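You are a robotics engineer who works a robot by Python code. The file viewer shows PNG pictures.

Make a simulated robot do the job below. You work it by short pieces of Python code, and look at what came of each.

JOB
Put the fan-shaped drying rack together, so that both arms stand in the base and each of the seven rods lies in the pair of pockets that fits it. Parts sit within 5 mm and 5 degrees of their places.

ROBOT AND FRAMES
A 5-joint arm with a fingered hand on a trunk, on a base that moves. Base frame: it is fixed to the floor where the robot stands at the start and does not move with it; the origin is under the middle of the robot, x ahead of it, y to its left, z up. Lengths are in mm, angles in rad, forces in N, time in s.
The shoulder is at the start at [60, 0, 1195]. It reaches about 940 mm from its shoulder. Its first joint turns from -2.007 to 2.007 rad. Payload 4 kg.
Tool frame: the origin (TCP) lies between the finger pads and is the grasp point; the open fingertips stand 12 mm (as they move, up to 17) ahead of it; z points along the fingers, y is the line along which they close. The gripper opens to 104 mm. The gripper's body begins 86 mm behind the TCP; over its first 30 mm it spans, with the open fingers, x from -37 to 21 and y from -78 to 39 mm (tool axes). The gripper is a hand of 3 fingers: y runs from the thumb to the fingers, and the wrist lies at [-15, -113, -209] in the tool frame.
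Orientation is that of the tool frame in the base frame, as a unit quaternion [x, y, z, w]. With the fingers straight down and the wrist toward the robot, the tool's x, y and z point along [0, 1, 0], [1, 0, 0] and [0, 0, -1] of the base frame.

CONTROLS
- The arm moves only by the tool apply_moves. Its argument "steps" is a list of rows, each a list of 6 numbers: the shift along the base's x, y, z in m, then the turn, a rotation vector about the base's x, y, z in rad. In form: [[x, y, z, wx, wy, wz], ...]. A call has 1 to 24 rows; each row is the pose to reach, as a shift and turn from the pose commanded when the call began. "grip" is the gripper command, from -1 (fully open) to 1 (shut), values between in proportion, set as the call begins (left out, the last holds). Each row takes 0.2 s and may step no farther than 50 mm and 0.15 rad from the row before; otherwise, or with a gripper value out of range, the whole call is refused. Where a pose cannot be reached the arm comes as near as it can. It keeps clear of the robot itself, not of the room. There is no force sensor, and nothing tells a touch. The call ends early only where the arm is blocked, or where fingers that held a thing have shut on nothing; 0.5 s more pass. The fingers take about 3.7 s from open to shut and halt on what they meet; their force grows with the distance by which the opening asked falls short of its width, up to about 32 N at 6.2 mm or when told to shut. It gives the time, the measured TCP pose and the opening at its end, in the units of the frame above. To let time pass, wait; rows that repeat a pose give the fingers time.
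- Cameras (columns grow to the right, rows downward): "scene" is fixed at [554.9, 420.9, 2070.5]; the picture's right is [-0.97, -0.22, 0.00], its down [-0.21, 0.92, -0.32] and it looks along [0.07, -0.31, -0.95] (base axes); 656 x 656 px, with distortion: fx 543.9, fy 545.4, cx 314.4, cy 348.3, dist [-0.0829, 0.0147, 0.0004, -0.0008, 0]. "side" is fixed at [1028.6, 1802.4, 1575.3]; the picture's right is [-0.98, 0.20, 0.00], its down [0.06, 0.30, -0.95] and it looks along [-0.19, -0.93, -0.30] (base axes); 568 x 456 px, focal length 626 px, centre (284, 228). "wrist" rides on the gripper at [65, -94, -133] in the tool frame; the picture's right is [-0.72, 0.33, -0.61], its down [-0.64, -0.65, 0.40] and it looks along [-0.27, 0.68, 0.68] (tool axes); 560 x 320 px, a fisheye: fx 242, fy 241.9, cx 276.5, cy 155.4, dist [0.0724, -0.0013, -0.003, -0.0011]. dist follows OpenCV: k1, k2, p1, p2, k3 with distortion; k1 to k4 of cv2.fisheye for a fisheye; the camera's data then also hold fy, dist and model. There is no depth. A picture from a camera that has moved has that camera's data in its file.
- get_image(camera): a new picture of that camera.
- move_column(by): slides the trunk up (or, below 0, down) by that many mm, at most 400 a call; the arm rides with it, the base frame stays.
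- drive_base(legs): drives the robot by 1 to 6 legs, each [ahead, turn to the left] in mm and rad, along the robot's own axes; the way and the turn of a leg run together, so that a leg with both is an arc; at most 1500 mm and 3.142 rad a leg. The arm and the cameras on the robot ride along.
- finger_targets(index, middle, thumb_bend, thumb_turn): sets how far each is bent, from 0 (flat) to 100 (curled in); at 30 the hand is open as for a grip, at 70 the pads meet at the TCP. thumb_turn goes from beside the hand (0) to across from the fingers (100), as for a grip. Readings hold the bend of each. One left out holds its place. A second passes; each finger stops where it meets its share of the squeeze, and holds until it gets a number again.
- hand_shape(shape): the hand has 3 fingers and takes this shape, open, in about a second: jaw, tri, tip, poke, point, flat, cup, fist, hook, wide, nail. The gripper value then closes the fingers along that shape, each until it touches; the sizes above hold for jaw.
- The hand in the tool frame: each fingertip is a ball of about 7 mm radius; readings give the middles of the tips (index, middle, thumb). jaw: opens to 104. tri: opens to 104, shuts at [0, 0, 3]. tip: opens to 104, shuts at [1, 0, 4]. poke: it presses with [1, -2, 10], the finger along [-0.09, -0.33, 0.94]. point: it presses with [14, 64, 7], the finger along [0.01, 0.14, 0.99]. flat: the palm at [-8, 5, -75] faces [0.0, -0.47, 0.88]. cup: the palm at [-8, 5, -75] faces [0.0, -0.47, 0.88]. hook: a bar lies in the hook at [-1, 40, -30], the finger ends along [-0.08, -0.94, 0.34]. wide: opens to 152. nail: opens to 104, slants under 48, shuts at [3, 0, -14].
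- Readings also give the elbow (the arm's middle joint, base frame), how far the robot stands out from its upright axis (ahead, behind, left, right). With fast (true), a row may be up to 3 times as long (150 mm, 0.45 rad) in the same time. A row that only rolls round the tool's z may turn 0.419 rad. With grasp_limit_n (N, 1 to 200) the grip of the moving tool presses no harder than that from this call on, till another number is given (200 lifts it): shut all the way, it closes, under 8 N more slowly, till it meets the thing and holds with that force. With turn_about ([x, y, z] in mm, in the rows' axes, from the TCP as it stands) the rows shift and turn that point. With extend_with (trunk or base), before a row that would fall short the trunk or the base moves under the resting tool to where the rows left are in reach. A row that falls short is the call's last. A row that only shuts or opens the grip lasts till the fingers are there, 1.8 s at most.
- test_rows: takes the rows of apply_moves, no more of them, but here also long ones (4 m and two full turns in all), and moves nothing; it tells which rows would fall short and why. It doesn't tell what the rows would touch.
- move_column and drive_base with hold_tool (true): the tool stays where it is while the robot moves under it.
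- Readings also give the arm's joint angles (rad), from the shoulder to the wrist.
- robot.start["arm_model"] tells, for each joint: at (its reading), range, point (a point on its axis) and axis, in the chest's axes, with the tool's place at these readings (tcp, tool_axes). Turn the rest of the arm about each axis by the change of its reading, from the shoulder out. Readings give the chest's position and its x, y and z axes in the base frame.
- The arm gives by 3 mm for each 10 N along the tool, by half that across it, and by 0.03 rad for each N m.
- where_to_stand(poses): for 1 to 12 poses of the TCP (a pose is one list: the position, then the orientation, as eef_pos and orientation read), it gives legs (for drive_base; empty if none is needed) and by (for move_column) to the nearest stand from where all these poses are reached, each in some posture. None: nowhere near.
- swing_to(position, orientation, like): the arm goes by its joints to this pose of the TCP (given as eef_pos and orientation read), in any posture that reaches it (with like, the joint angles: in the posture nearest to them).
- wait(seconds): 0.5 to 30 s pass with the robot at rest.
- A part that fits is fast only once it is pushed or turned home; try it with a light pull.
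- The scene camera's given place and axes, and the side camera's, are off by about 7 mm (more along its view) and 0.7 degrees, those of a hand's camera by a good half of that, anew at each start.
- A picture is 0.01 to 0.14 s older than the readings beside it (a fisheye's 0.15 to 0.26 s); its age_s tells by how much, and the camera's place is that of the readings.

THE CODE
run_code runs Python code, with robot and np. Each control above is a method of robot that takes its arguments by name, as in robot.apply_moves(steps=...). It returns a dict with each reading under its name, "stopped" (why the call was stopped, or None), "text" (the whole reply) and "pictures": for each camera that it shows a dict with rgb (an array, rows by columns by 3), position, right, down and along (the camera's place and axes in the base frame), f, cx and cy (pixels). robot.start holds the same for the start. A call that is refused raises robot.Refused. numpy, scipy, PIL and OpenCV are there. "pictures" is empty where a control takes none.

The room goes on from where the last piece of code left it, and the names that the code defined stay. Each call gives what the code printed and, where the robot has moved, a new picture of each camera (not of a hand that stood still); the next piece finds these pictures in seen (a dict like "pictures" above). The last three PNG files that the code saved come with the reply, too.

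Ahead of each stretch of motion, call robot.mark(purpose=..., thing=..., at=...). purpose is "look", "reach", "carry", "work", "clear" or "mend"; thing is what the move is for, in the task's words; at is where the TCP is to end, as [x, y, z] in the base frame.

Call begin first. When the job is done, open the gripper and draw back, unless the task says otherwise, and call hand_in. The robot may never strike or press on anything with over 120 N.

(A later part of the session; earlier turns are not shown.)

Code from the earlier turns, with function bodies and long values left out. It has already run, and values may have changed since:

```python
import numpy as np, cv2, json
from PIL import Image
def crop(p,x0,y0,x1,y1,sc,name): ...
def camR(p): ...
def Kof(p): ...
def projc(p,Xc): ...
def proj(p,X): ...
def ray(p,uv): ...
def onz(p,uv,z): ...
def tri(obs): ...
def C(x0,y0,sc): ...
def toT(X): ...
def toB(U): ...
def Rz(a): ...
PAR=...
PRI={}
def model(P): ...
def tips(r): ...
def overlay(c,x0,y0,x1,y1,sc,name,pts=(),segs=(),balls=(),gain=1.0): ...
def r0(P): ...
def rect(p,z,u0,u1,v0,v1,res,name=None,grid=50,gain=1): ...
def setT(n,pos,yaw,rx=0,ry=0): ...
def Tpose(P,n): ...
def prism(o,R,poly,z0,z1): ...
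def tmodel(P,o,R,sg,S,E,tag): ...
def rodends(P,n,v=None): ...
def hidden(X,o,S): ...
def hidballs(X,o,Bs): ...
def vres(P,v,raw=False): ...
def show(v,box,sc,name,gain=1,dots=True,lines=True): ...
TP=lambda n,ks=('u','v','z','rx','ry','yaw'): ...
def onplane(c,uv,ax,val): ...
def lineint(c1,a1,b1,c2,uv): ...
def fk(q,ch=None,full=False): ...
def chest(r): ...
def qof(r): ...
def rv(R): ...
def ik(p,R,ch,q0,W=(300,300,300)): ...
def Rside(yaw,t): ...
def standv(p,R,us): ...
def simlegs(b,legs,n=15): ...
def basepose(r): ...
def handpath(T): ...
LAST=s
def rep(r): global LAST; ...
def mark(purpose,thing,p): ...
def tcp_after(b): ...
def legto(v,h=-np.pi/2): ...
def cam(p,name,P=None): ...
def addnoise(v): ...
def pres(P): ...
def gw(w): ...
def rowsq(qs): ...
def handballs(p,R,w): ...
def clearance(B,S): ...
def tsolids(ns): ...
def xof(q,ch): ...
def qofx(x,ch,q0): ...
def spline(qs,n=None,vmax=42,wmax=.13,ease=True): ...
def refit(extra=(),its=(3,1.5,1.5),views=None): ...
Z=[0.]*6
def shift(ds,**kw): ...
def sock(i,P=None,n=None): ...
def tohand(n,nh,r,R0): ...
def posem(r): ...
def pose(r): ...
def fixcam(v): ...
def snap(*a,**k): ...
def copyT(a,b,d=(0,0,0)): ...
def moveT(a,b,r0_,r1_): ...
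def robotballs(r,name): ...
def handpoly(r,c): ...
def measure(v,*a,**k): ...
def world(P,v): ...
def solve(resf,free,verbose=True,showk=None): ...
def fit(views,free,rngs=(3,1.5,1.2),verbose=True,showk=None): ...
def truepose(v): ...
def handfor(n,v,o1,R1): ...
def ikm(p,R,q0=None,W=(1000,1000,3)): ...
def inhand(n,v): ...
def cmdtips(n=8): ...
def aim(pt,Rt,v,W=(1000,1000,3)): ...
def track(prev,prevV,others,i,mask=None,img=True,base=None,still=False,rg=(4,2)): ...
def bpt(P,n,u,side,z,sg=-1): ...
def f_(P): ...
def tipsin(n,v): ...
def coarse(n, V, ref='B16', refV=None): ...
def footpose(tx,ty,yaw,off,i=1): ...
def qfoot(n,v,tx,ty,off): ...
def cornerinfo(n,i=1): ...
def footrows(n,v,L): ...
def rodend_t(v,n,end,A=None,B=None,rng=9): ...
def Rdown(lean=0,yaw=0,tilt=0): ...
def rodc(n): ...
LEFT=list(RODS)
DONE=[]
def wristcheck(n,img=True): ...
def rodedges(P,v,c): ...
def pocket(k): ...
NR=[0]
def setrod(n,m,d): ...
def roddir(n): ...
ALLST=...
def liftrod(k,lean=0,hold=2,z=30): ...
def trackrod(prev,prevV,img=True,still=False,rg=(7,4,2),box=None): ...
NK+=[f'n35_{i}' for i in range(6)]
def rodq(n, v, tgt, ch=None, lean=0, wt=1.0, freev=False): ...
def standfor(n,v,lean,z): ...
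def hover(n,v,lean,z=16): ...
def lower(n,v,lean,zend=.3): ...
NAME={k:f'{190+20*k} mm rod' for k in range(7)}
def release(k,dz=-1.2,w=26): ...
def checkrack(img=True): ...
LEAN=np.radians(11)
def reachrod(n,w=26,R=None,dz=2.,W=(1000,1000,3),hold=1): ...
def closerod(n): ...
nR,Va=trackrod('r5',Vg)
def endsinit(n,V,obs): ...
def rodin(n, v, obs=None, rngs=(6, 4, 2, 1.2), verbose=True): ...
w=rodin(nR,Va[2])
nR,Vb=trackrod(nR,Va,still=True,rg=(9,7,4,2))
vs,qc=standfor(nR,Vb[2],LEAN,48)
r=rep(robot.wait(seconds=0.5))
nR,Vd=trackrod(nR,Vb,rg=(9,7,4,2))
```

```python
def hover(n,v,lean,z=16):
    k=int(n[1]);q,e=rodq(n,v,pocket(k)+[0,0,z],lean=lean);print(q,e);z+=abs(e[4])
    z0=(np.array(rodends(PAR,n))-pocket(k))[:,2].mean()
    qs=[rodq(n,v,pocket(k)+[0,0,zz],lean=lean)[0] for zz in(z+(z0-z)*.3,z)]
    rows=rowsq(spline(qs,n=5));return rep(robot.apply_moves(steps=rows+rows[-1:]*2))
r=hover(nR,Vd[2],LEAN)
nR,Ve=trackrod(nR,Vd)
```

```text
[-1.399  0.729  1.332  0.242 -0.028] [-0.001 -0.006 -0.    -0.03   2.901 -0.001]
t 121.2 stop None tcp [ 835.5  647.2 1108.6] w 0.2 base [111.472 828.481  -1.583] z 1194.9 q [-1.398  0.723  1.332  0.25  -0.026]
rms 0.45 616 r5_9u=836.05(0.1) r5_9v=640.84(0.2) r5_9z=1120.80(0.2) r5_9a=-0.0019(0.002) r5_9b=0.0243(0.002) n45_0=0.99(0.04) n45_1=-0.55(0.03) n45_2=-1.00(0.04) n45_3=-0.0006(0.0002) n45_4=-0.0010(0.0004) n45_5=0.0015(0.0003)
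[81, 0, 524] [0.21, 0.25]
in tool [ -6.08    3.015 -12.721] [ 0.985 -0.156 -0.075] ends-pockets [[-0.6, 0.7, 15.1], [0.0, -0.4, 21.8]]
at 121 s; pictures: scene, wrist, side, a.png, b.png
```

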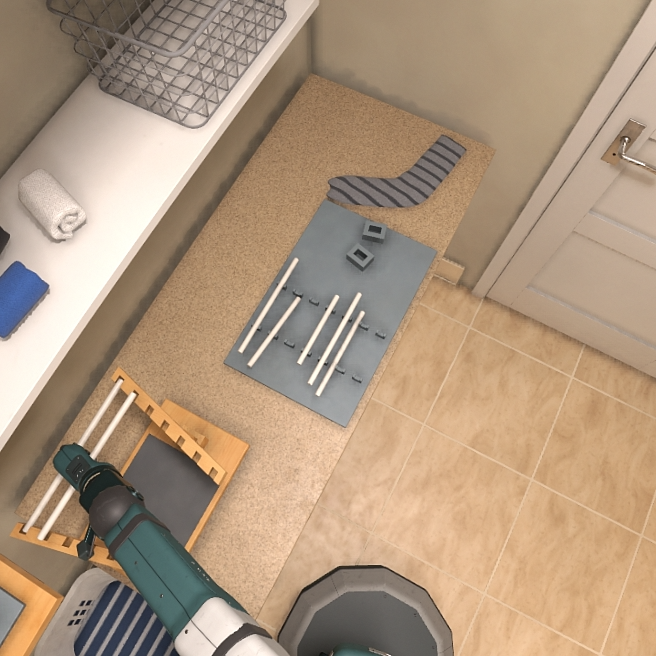

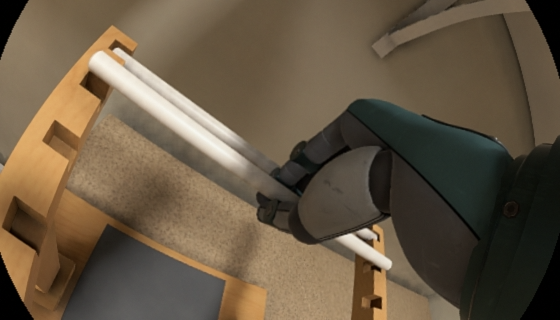

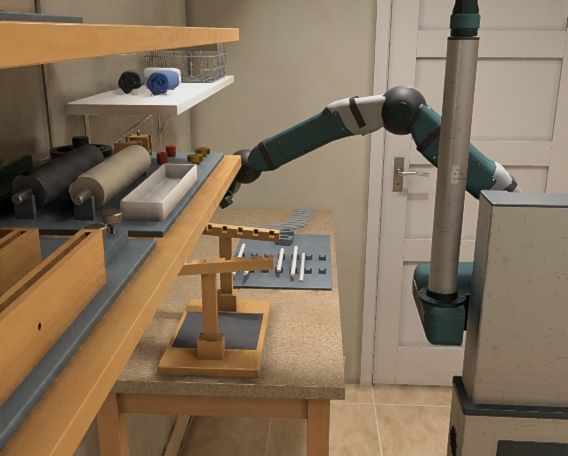

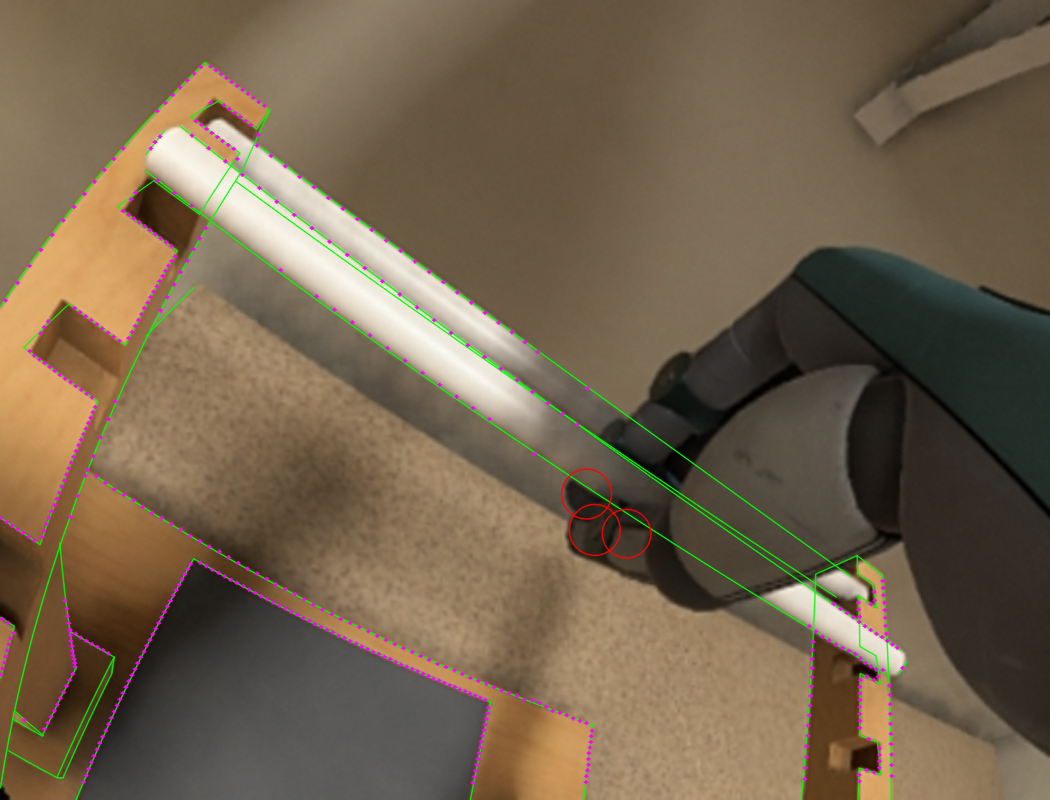

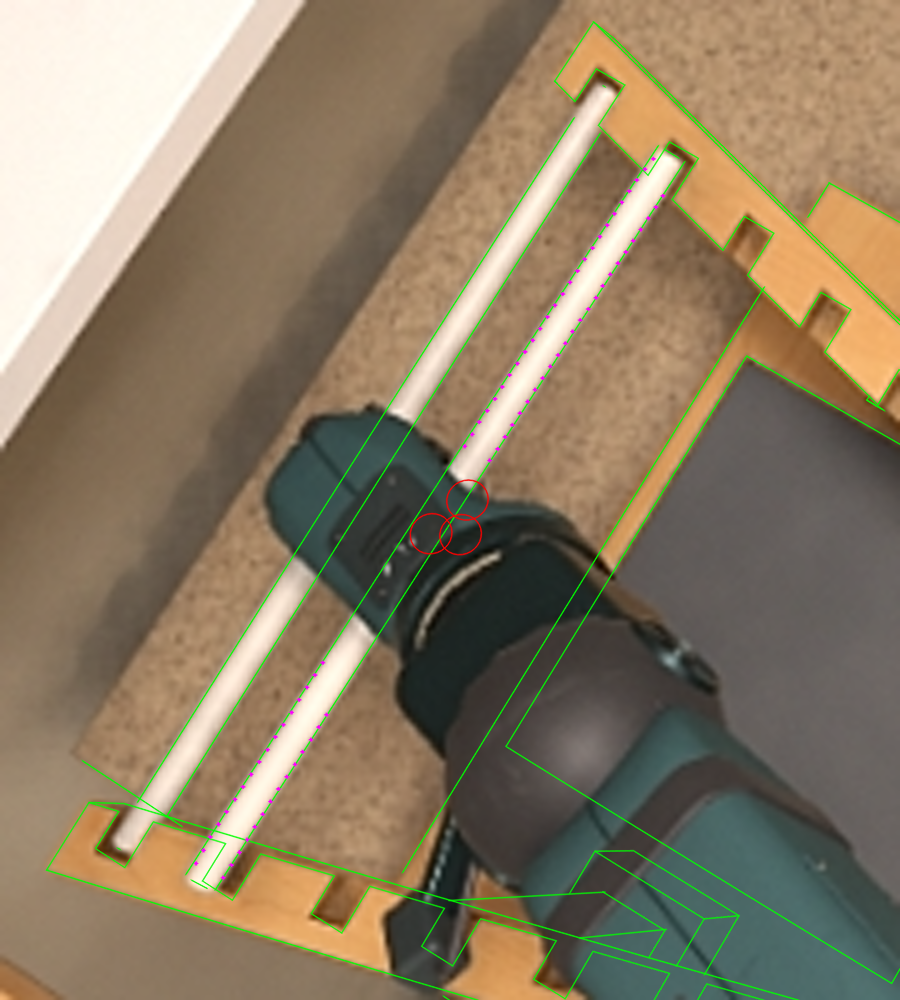

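```python
def lookends(k):
    V=snap(('scene','wrist'));c=cam(V[1]['p'],'wrist');c0=cam(V[0]['p'],'scene');P_=pocket(k);ims=[]
    for cc,h,sc in((c,40,6),(c0,15,16)):
        row=[]
        for X in P_[::-1]:
            x,y=proj(cc,X)[0].astype(int);im=np.pad(cc['rgb'],((100,100),(100,100),(0,0)))[y+100-h:y+100+h,x+100-h:x+100+h]
            row.append(cv2.resize(im,None,fx=sc,fy=sc,interpolation=cv2.INTER_CUBIC))
        ims.append(np.hstack(row))
    Image.fromarray(np.vstack(ims)).save('c.png');return V
r=lower(nR,Ve[2],LEAN,zend=-.7)
lookends(5);
```

```text
t 122.5 stop None tcp [ 836.4  646.7 1089. ] w 0.2 base [111.498 828.384  -1.583] z 1194.9 q [-1.398  0.749  1.347  0.204 -0.031]
at 123 s; pictures: scene, wrist, side, c.png
```

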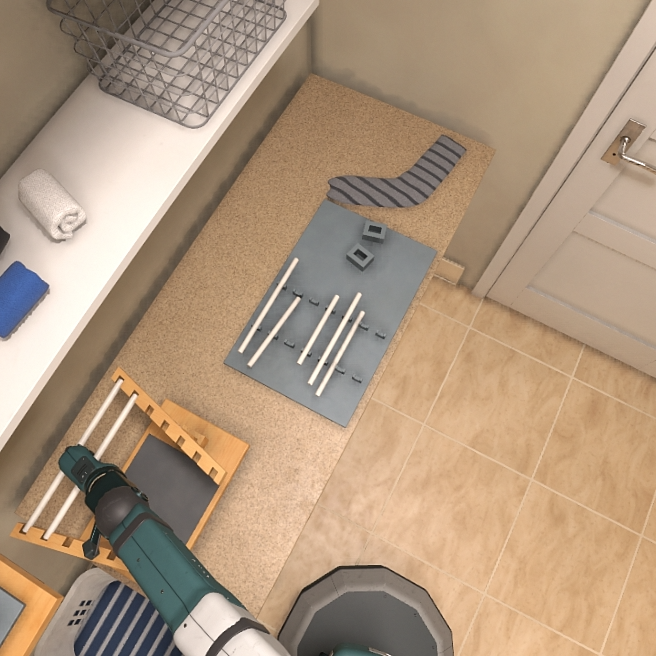

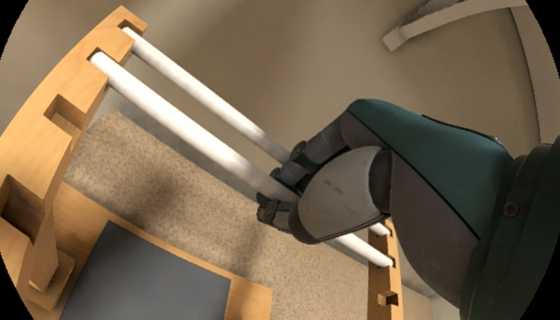

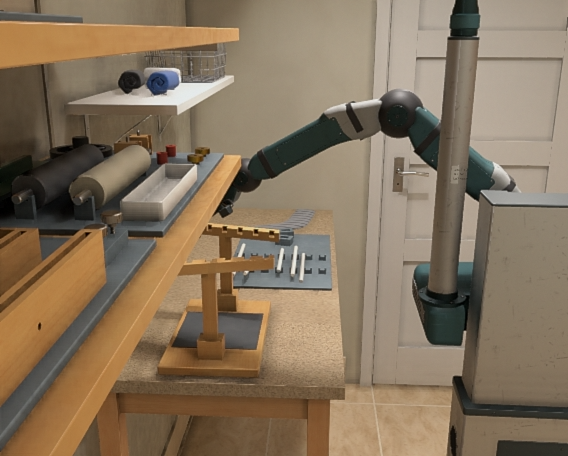

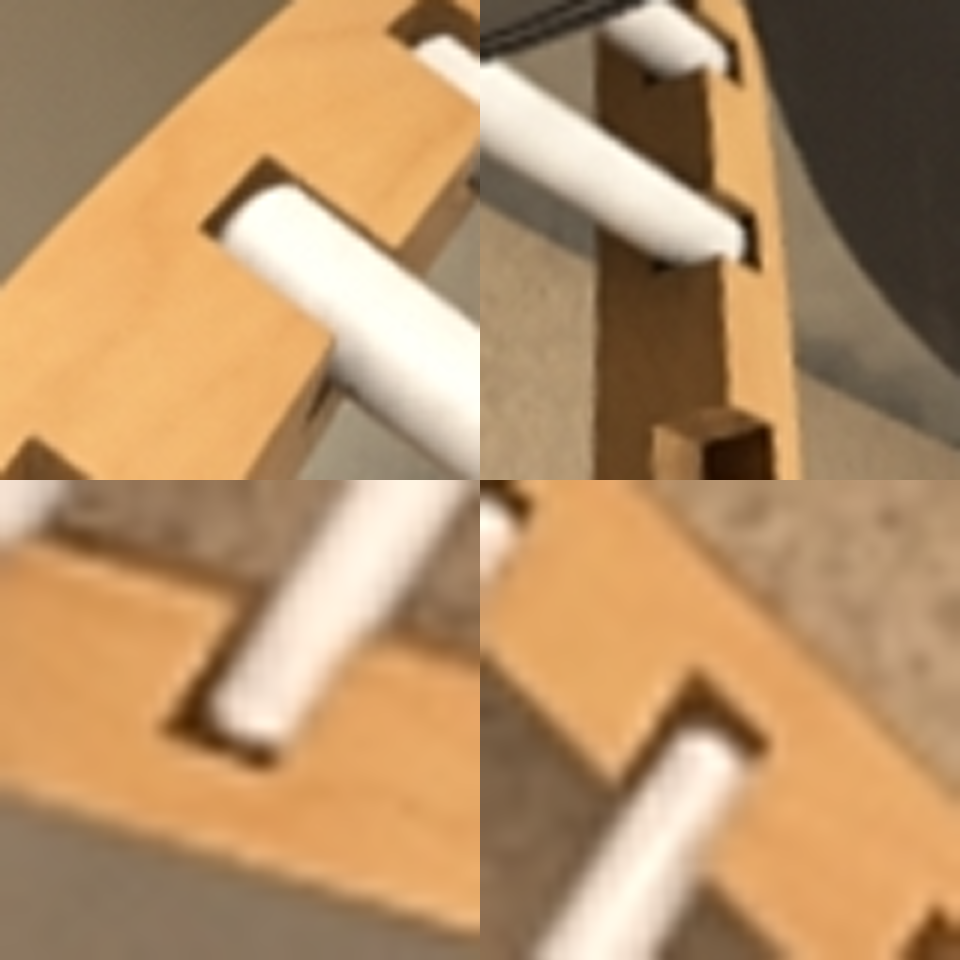

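```python
def release(k,w=24,up=35):
    mark('clear',NAME[k],pose(LAST)[0]+[0,0,up])
    rep(robot.apply_moves(steps=[Z],grip=gw(w)))
    if LAST['width']<w-4: rep(robot.apply_moves(steps=[Z]*3))
    print(LAST['fingertips']);assert LAST['width']>w-4
    shift([[0,0,z*up] for z in(.15,.45,.8,1)])
    n=f'r{k}F';P_=pocket(k);setrod(n,P_.mean(0),P_[1]-P_[0]);DONE.append(n)
release(5,22,48)
mark('reach',NAME[4],rodc('r4')+[0,0,3])
r=rep(robot.drive_base(legs=[legto(202)]))
Vc=checkrack()
```

```text
t 123.9 stop None tcp [ 836.3  646.8 1089.1] w 21.3 base [111.375 828.455  -1.583] z 1194.9 q [-1.398  0.749  1.347  0.204 -0.031]
[[5.8, 17.8, 3.7], [-11.1, 17.5, 3.7], [-0.4, -18.1, 3.4]]
t 125.2 stop None tcp [ 836.8  646.8 1138.2] w 21.7 base [111.568 828.507  -1.583] z 1194.9 q [-1.398  0.691  1.302  0.305 -0.031]
t 128.7 stop None tcp [ 834.9   26.4 1137.4] w 21.7 base [107.576 197.782  -1.569] z 1194.2 q [-1.398  0.691  1.302  0.307 -0.031]
rms 0.41 591 AFu=756.07(0.3) AFv=765.59(0.3) AFz=885.71(0.1) AFrx=-0.0002(0.002) AFry=-0.0012(0.001) AFyaw=0.0016(0.001) BFu=756.92(0.3) BFv=514.65(0.7) BFz=885.57(0.2) BFrx=-0.0009(0.003) BFry=0.0089(0.002) BFyaw=0.0027(0.001)
[419, 172] [0.22, 0.19]
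r6F du [-0.4 -0. ] dv 0.2 len 309.3
r5F du [-0.  -0.1] dv 0.6 len 289.6
at 129 s; pictures: scene, wrist, side, c.png
```

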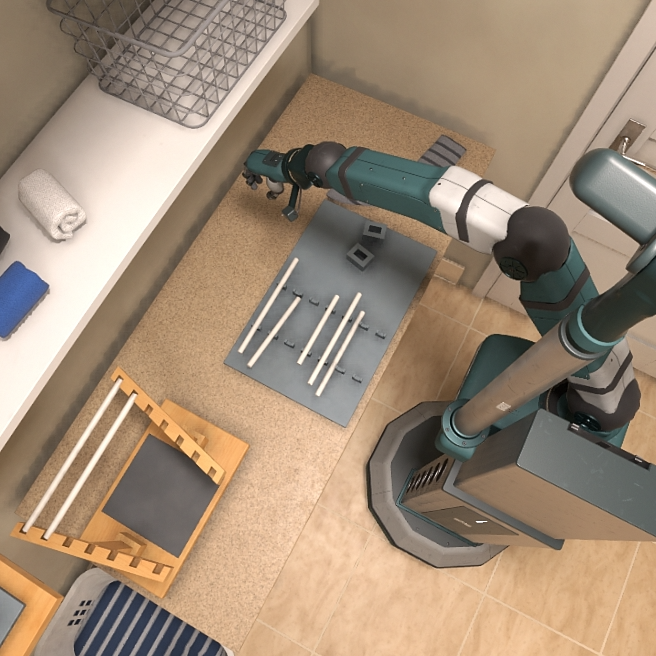

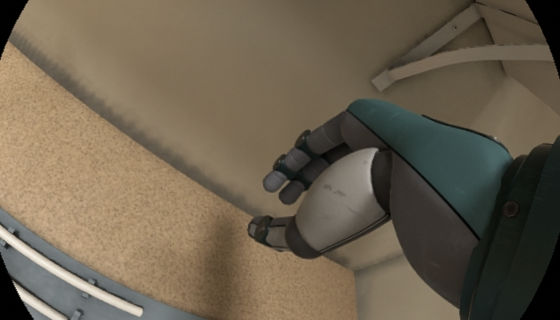

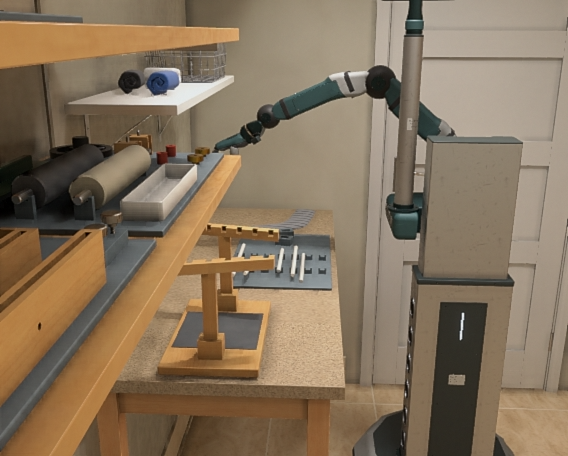

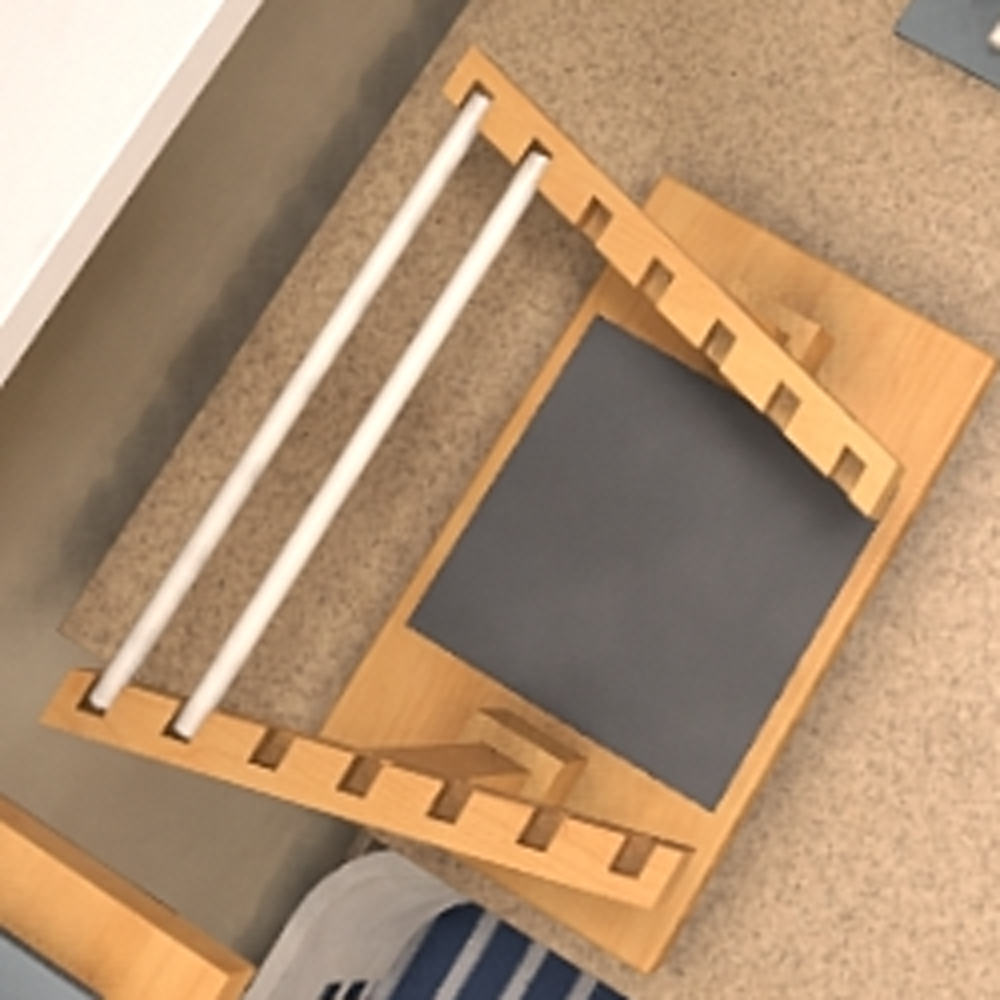

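```python
def wristcheck(n,img=True):
    V=snap(T=['AF','BF'],empty='AB',rods=list(LEFT),ends=True);nk=addnoise(V[2]);del NK[-6:];V[2]['skip']=['x','table']
    for k in nk: PRI[k]=(0,1 if int(k[-1])<3 else .003)
    fit([V[2]],nk,(3.5,2,1.2));p,R=truepose(V[2]);print('rod in tool',R.T@(rodc(n)-p),R.T@roddir(n))
    if img:show(V[2],(0,0,420,320),2.5,'a.png')
    return V,R.T@(rodc(n)-p)
def closerod(n,off,want=(-1.5,0,3.),F=6):
    d=off-np.array(want);d[0]=0 if abs(d[0])<2 else d[0];assert abs(d).max()<4;d=pose(LAST)[1]@d;print('trim',d)
    r=shift([d]*5,grip=1,grasp_limit_n=F)
    if r['width']>13: r=rep(robot.apply_moves(steps=[Z]*3))
    print(r['bend'],r['fingertips'])
    LEFT.remove(n);V,off=wristcheck(n);return V
off=reachrod('r4',w=24,dz=3.,hold=2);print(off)
Vg,off=wristcheck('r4',img=False)
Vg=closerod('r4',off)
```

```text
target [771.36  157.981 891.792] [-1.577  0.969  1.502  0.025  0.   ] [ 0.    -0.     0.     0.     0.     0.008]
t 131.3 stop None tcp [770.4 157.3 891.1] w 23.3 base [107.621 198.001  -1.57 ] z 1194.2 q [-1.576  0.969  1.503  0.028 -0.002]
[-0.313  1.479  2.299]
rms 0.38 274 n46_0=1.35(0.1) n46_1=0.55(0.2) n46_2=0.1256(0.2) n46_3=0.0015(0.001) n46_4=-0.0024(0.002) n46_5=0.0023(0.0009)
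[268] [0.24]
rod in tool [-0.857  0.115  2.43 ] [1.    0.011 0.   ]
trim [0.117 0.002 0.57 ]
t 133.3 stop None tcp [770.9 157.2 891.7] w 10.2 base [107.647 197.904  -1.57 ] z 1194.2 q [-1.576  0.969  1.501  0.031 -0.002]
[68.0, 68.0, 66.0, 100.0] [[5.8, 10.4, 3.7], [-10.9, 11.2, 3.3], [0.0, -12.4, 3.5]]
rms 0.45 190 n47_0=0.92(0.08) n47_1=0.0372(0.2) n47_2=1.08(0.2) n47_3=0.0015(0.002) n47_4=-0.0000(0.002) n47_5=0.0026(0.001)
[184] [0.28]
rod in tool [-0.302  0.062  3.987] [1.    0.012 0.   ]
at 133 s; pictures: scene, wrist, side, a.png
```

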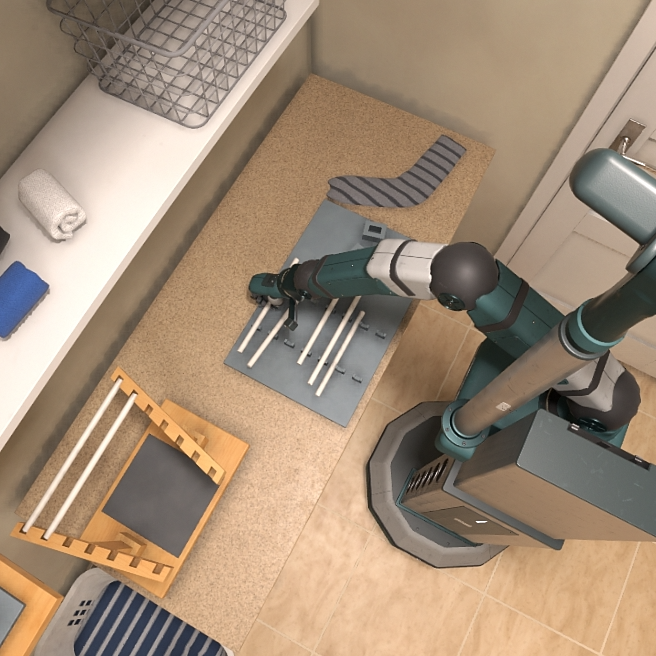

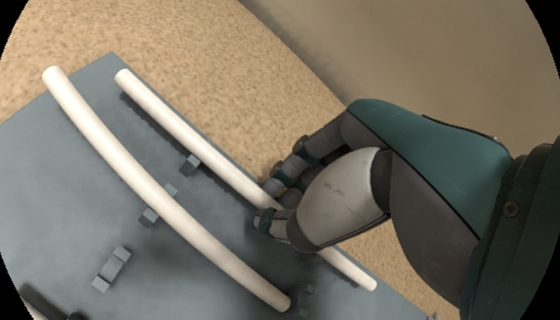

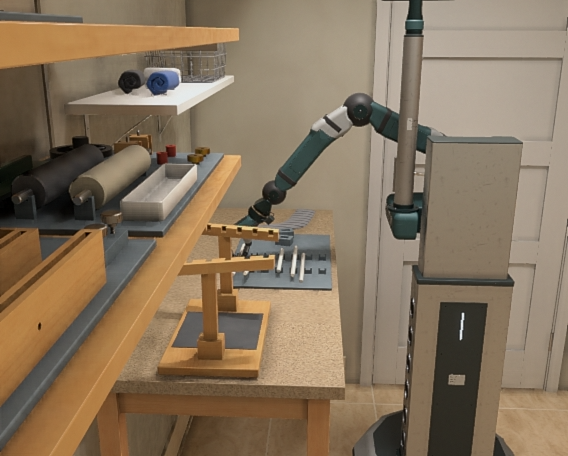

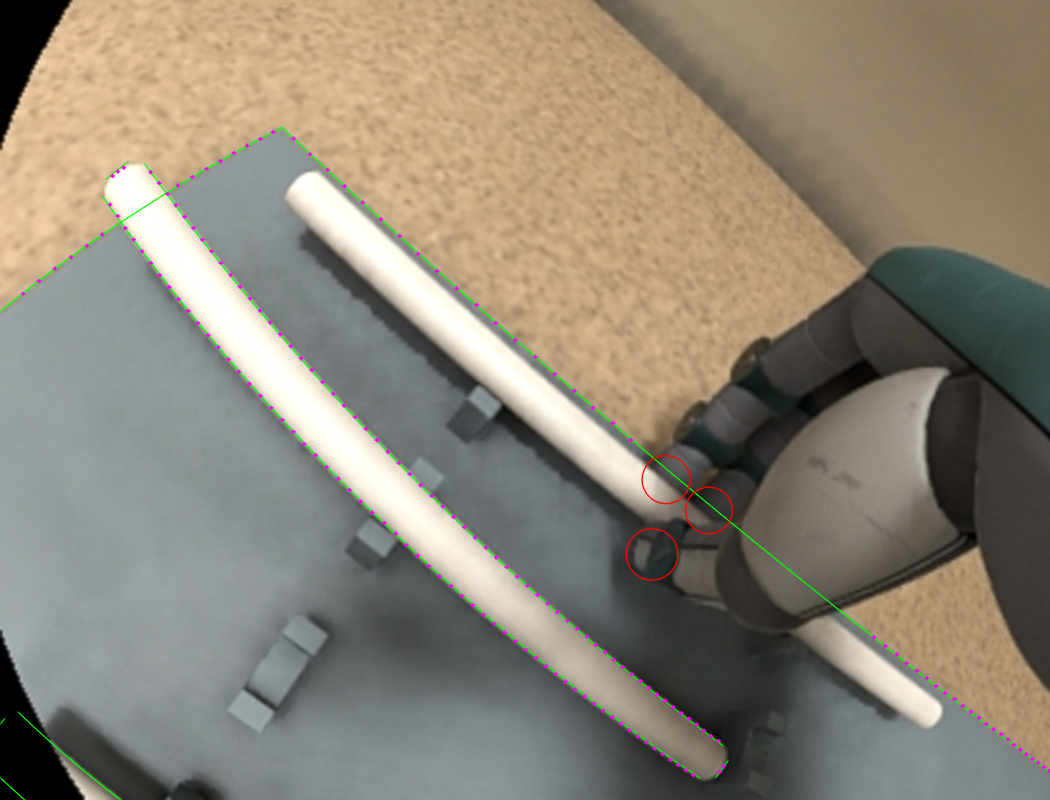

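```python
LEAN=0.
mark('carry',NAME[4],pocket(4).mean(0)+[0,0,3])
r=liftrod(4,LEAN,z=34,hold=2);print(r['bend'],r['fingertips'])
nR,Va=trackrod('r4',Vg);print(standfor(nR,Va[2],LEAN,34))
```

```text
[-1.569  0.643  1.311  0.541 -0.   ] [ 0.  0.  0. -0.  0. -0.]
t 135.7 stop None tcp [ 798.5  151.2 1136.3] w 10.2 base [107.743 197.93   -1.57 ] z 1194.2 q [-1.567  0.646  1.306  0.545 -0.002]
[68.0, 68.0, 66.0, 100.0] [[5.8, 10.4, 3.7], [-10.9, 11.2, 3.3], [0.0, -12.4, 3.5]]
rms 0.44 405 r4_10u=799.79(0.2) r4_10v=152.67(0.8) r4_10z=1132.67(0.6) r4_10a=0.0218(0.004) r4_10b=0.0011(0.006) n48_0=0.0408(0.3) n48_1=0.55(0.4) n48_2=0.85(0.4) n48_3=0.0017(0.001) n48_4=-0.0051(0.001) n48_5=0.0030(0.0005)
[46, 0, 348] [0.17, 0.27]
in tool [0.877 1.225 4.493] [ 1.     0.024 -0.   ] ends-pockets [[-2.0, -487.2, 30.7], [7.0, -488.1, 30.5]]
(np.float64(661.7416769240133), array([-1.603,  0.639,  1.309,  0.548, -0.001]))
at 136 s; pictures: scene, wrist, side, a.png, b.png
```

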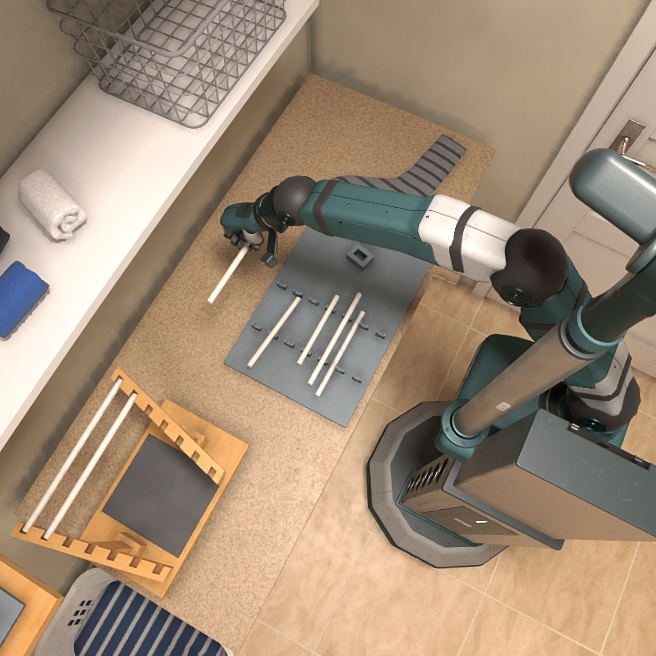

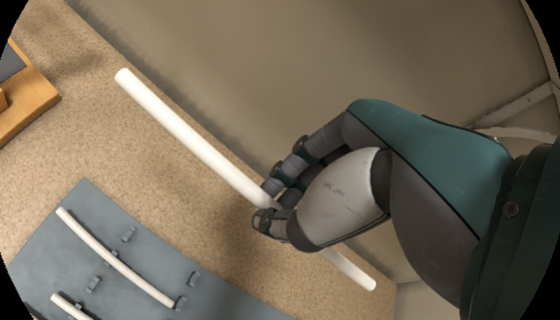

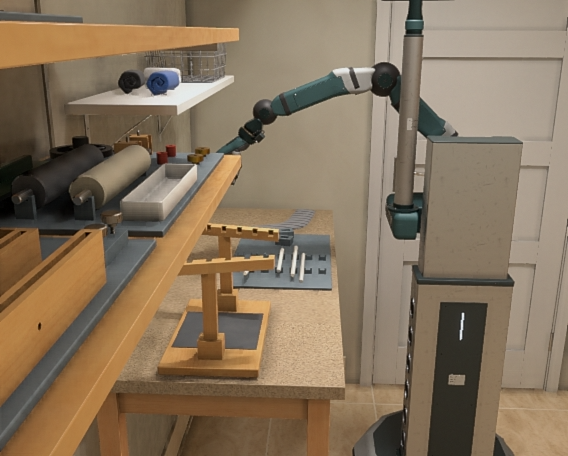

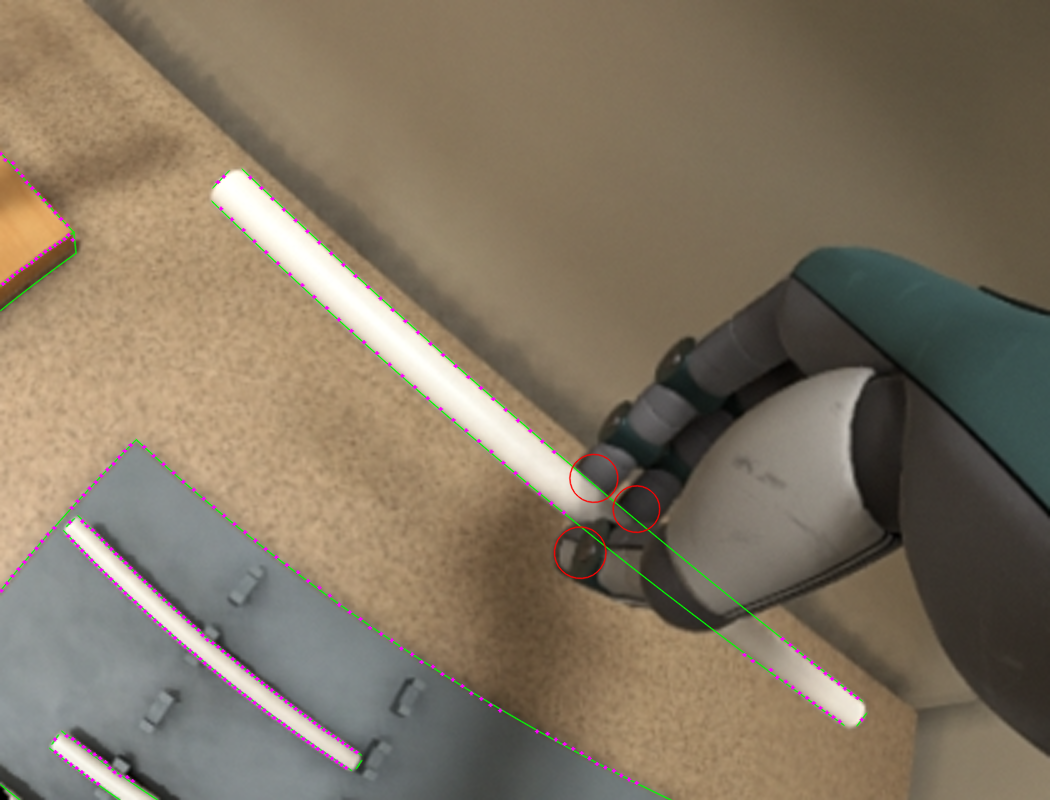

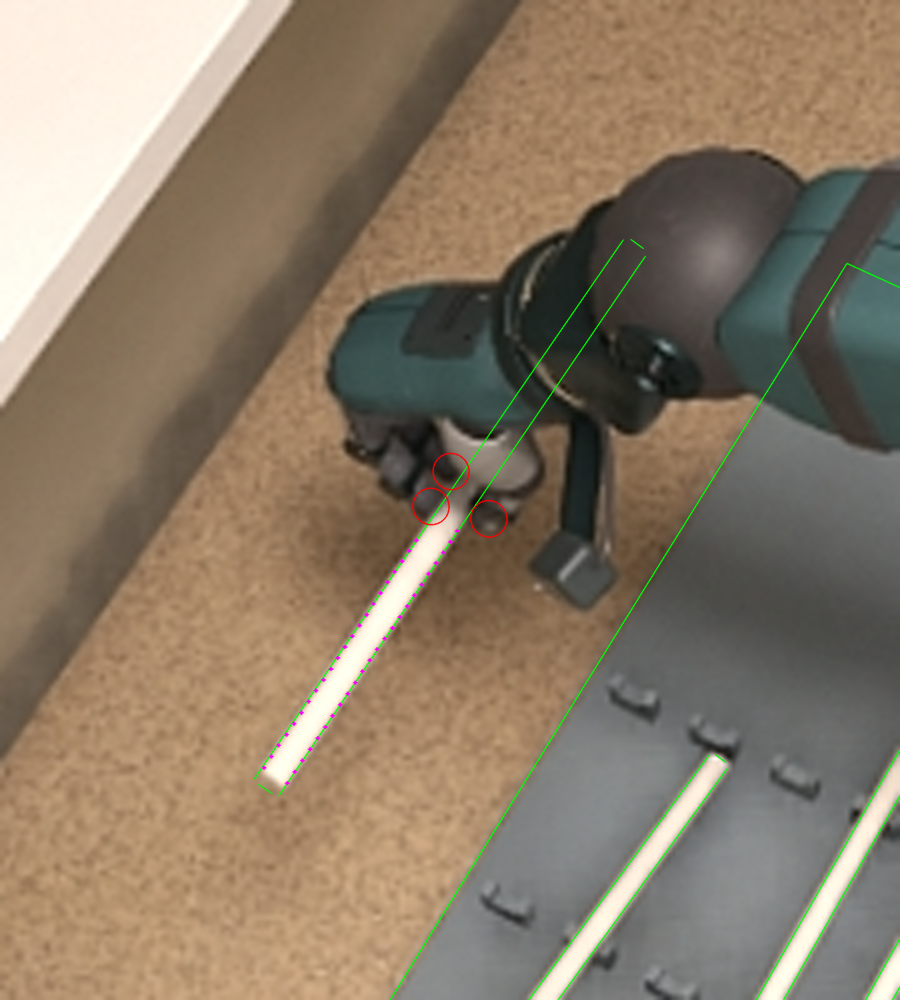

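```python
def ride(n,v):
    w=dict(r=LAST,p={});NR[0]+=1;m=n[:2]+'_%d'%NR[0];p0,R0=truepose(v);p1,R1=pose(LAST);M=R1@R0.T;setrod(m,p1+M@(rodc(n)-p0),M@roddir(n));return m,w
def carry(n,V,lean):
    vs,qc=standfor(n,V[2],lean,34);print('stand',vs)
    assert (np.array(rodends(PAR,n))-pocket(int(n[1])))[:,2].min()>22
    r=rep(robot.drive_base(legs=[legto(vs)]));assert r['stopped'] is None
    m,w=ride(n,V[2]);hover(m,w,lean,z=17)
    return trackrod(n,V)
nR,Ve=carry(nR,Va,LEAN)
```

```text
stand 661.7416769240133
t 138.8 stop None tcp [ 797.7  623.3 1137.5] w 10.1 base [107.015 666.612  -1.565] z 1195.6 q [-1.567  0.646  1.306  0.545 -0.002]
[-1.591  0.656  1.33   0.51  -0.011] [-0.     0.002 -0.     0.008 -1.16  -0.   ]
t 140.3 stop None tcp [ 796.6  639.7 1126.1] w 10.1 base [107.022 666.199  -1.565] z 1195.6 q [-1.592  0.654  1.326  0.515 -0.007]
rms 0.52 899 r4_12u=796.62(0.2) r4_12v=638.20(0.3) r4_12z=1121.41(0.3) r4_12a=-0.0275(0.002) r4_12b=0.0139(0.003) n49_0=-0.0894(0.04) n49_1=-0.0844(0.03) n49_2=-1.27(0.04) n49_3=-0.0001(0.0003) n49_4=-0.0018(0.0003) n49_5=0.0008(0.0002)
[60, 1, 827] [0.17, 0.07, 0.31]
in tool [-1.37   0.101  3.45 ] [ 1.     0.006 -0.018] ends-pockets [[1.5, -1.7, 17.7], [-2.9, -2.6, 21.0]]
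at 140 s; pictures: scene, wrist, side, a.png, b.png
```

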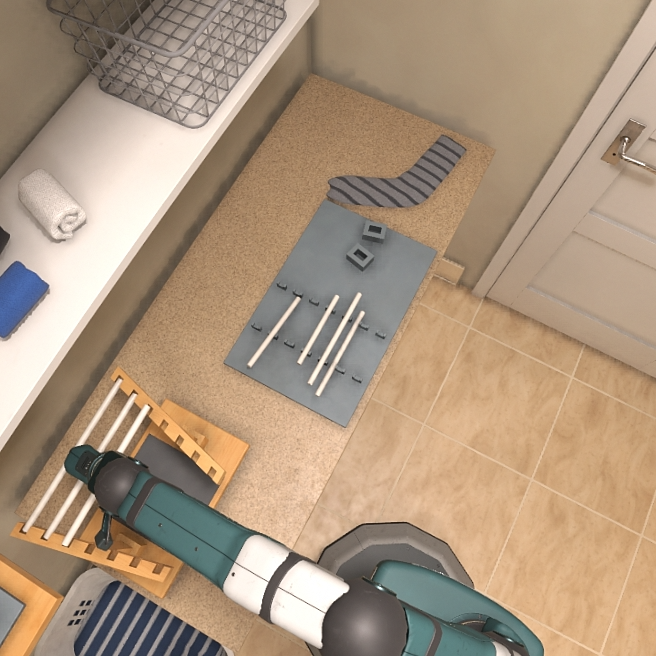

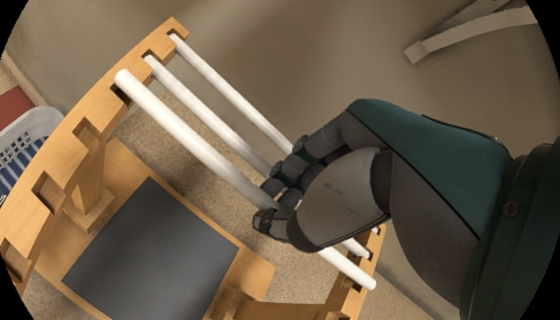

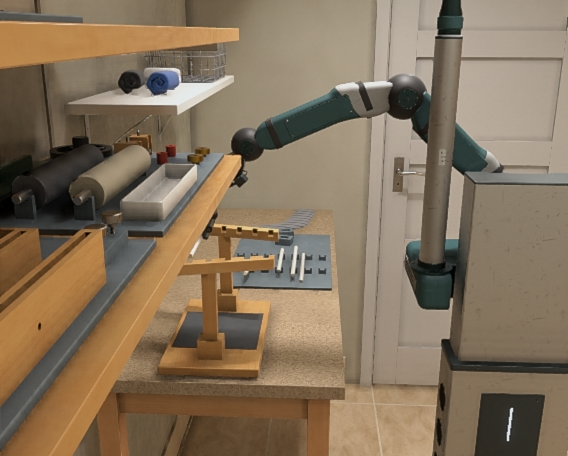

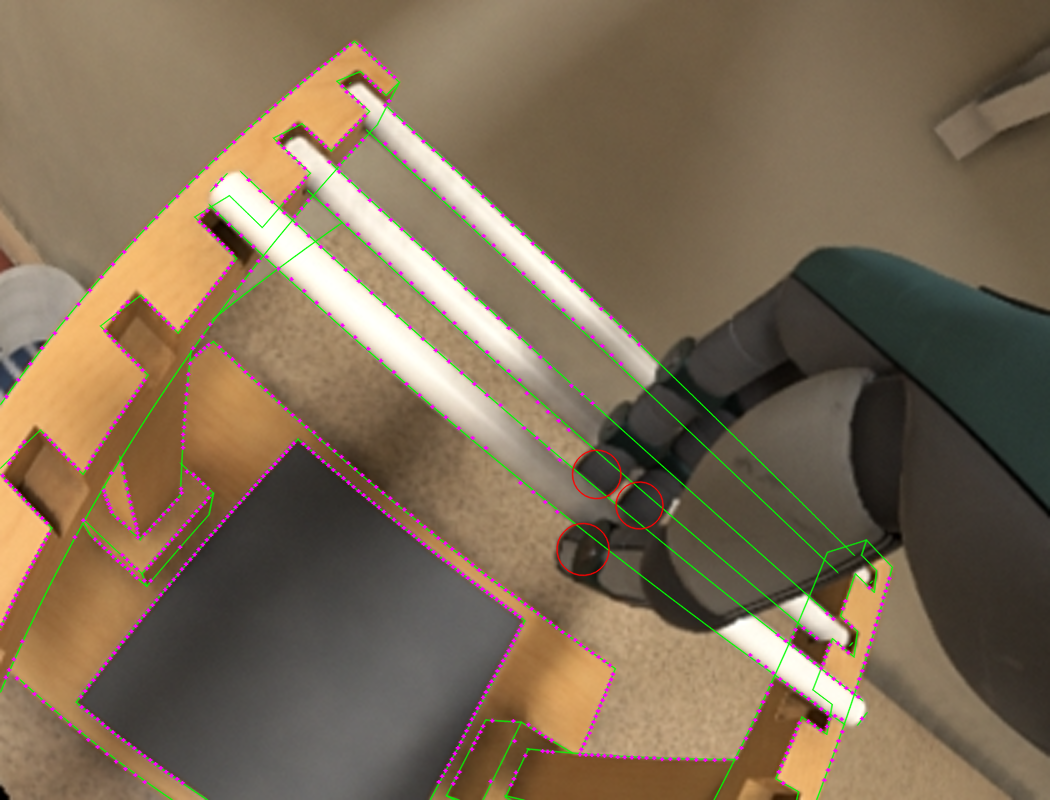

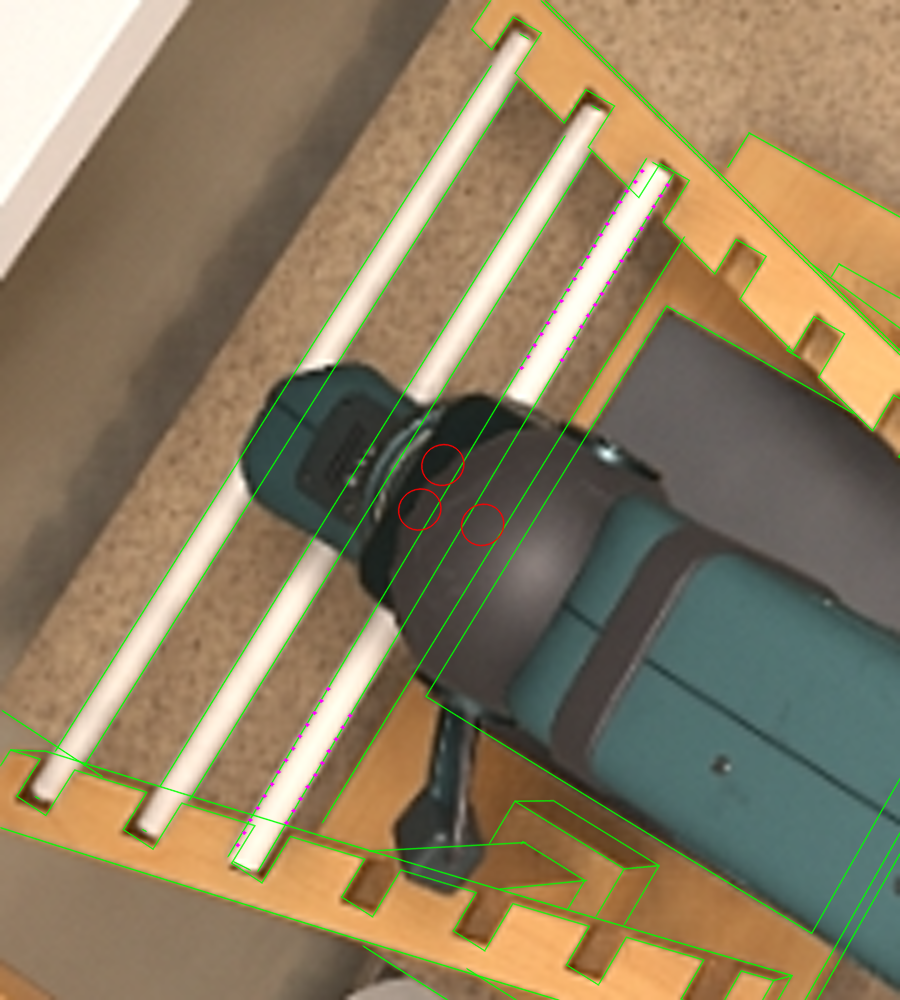

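```python
r=lower(nR,Ve[2],LEAN,zend=-0.3); V=lookends(4)
```

```text
t 141.7 stop None tcp [ 797.6  641.1 1106.1] w 10.1 base [107.022 666.199  -1.565] z 1195.6 q [-1.593  0.675  1.351  0.464  0.009]
at 142 s; pictures: scene, wrist, side, c.png
```

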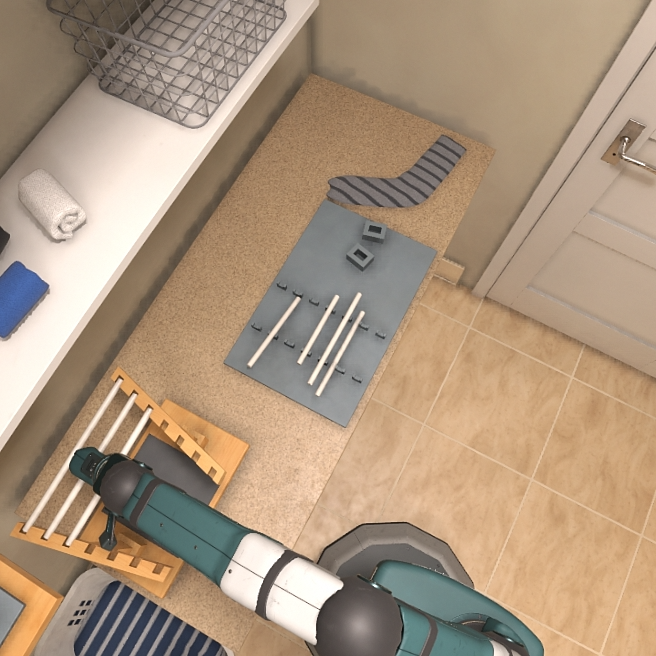

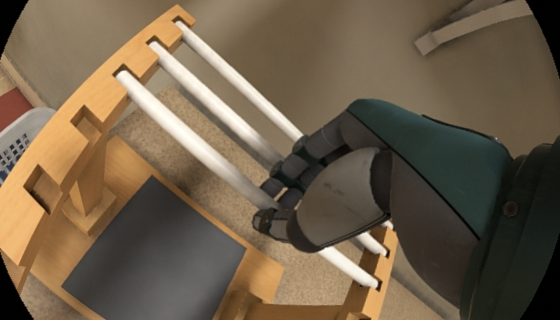

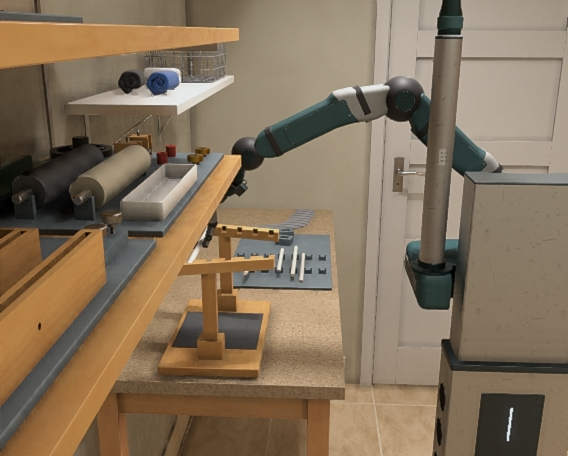

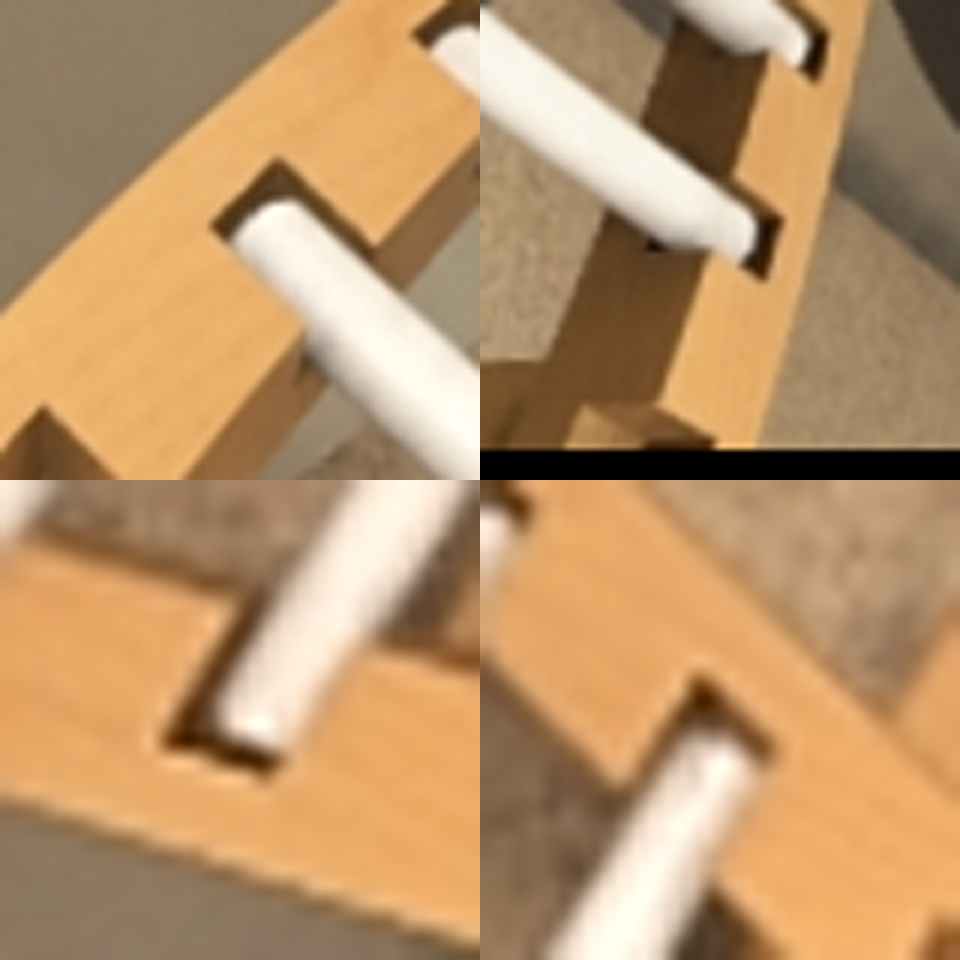

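```python
release(4)
mark('reach',NAME[3],rodc('r3')+[0,0,3]); rep(robot.drive_base(legs=[legto(202)])); V=checkrack()
for n in LEFT: print(n,rodc(n),roddir(n))
```

```text
t 143.1 stop None tcp [ 796.9  641.  1105.4] w 23.5 base [106.925 666.174  -1.565] z 1195.6 q [-1.593  0.675  1.353  0.464  0.009]
[[6.2, 19.0, 3.8], [-11.0, 18.3, 4.0], [0.2, -20.4, 1.8]]
t 144.4 stop None tcp [ 796.4  641.  1141.7] w 24.4 base [106.925 666.174  -1.565] z 1195.6 q [-1.593  0.637  1.311  0.543  0.009]
t 147.3 stop None tcp [ 799.2  165.3 1140. ] w 24.4 base [108.704 191.252  -1.566] z 1194.7 q [-1.593  0.641  1.307  0.543  0.009]
rms 0.4 697 AFu=756.13(0.3) AFv=765.44(0.4) AFz=885.98(0.1) AFrx=-0.0007(0.002) AFry=0.0115(0.001) AFyaw=0.0015(0.001) BFu=756.92(0.3) BFv=514.47(0.7) BFz=885.75(0.2) BFrx=-0.0015(0.003) BFry=0.0115(0.002) BFyaw=0.0032(0.001)
[525, 172] [0.19, 0.22]
r6F du [-0.6 -0.7] dv -0.1 len 308.8
r5F du [-0.4 -0.6] dv 0.4 len 289.2
r4F du [ 0.1 -0.7] dv 0.3 len 269.2
r0 [639.672 157.132 888.926] [0.002 1.    0.   ]
r1 [727.453 208.452 888.085] [0.058 0.989 0.133]
r2 [572.308 179.607 874.522] [0.003 1.    0.   ]
r3 [595.687 156.881 888.771] [0.001 1.    0.   ]
at 147 s; pictures: scene, wrist, side, c.png
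```

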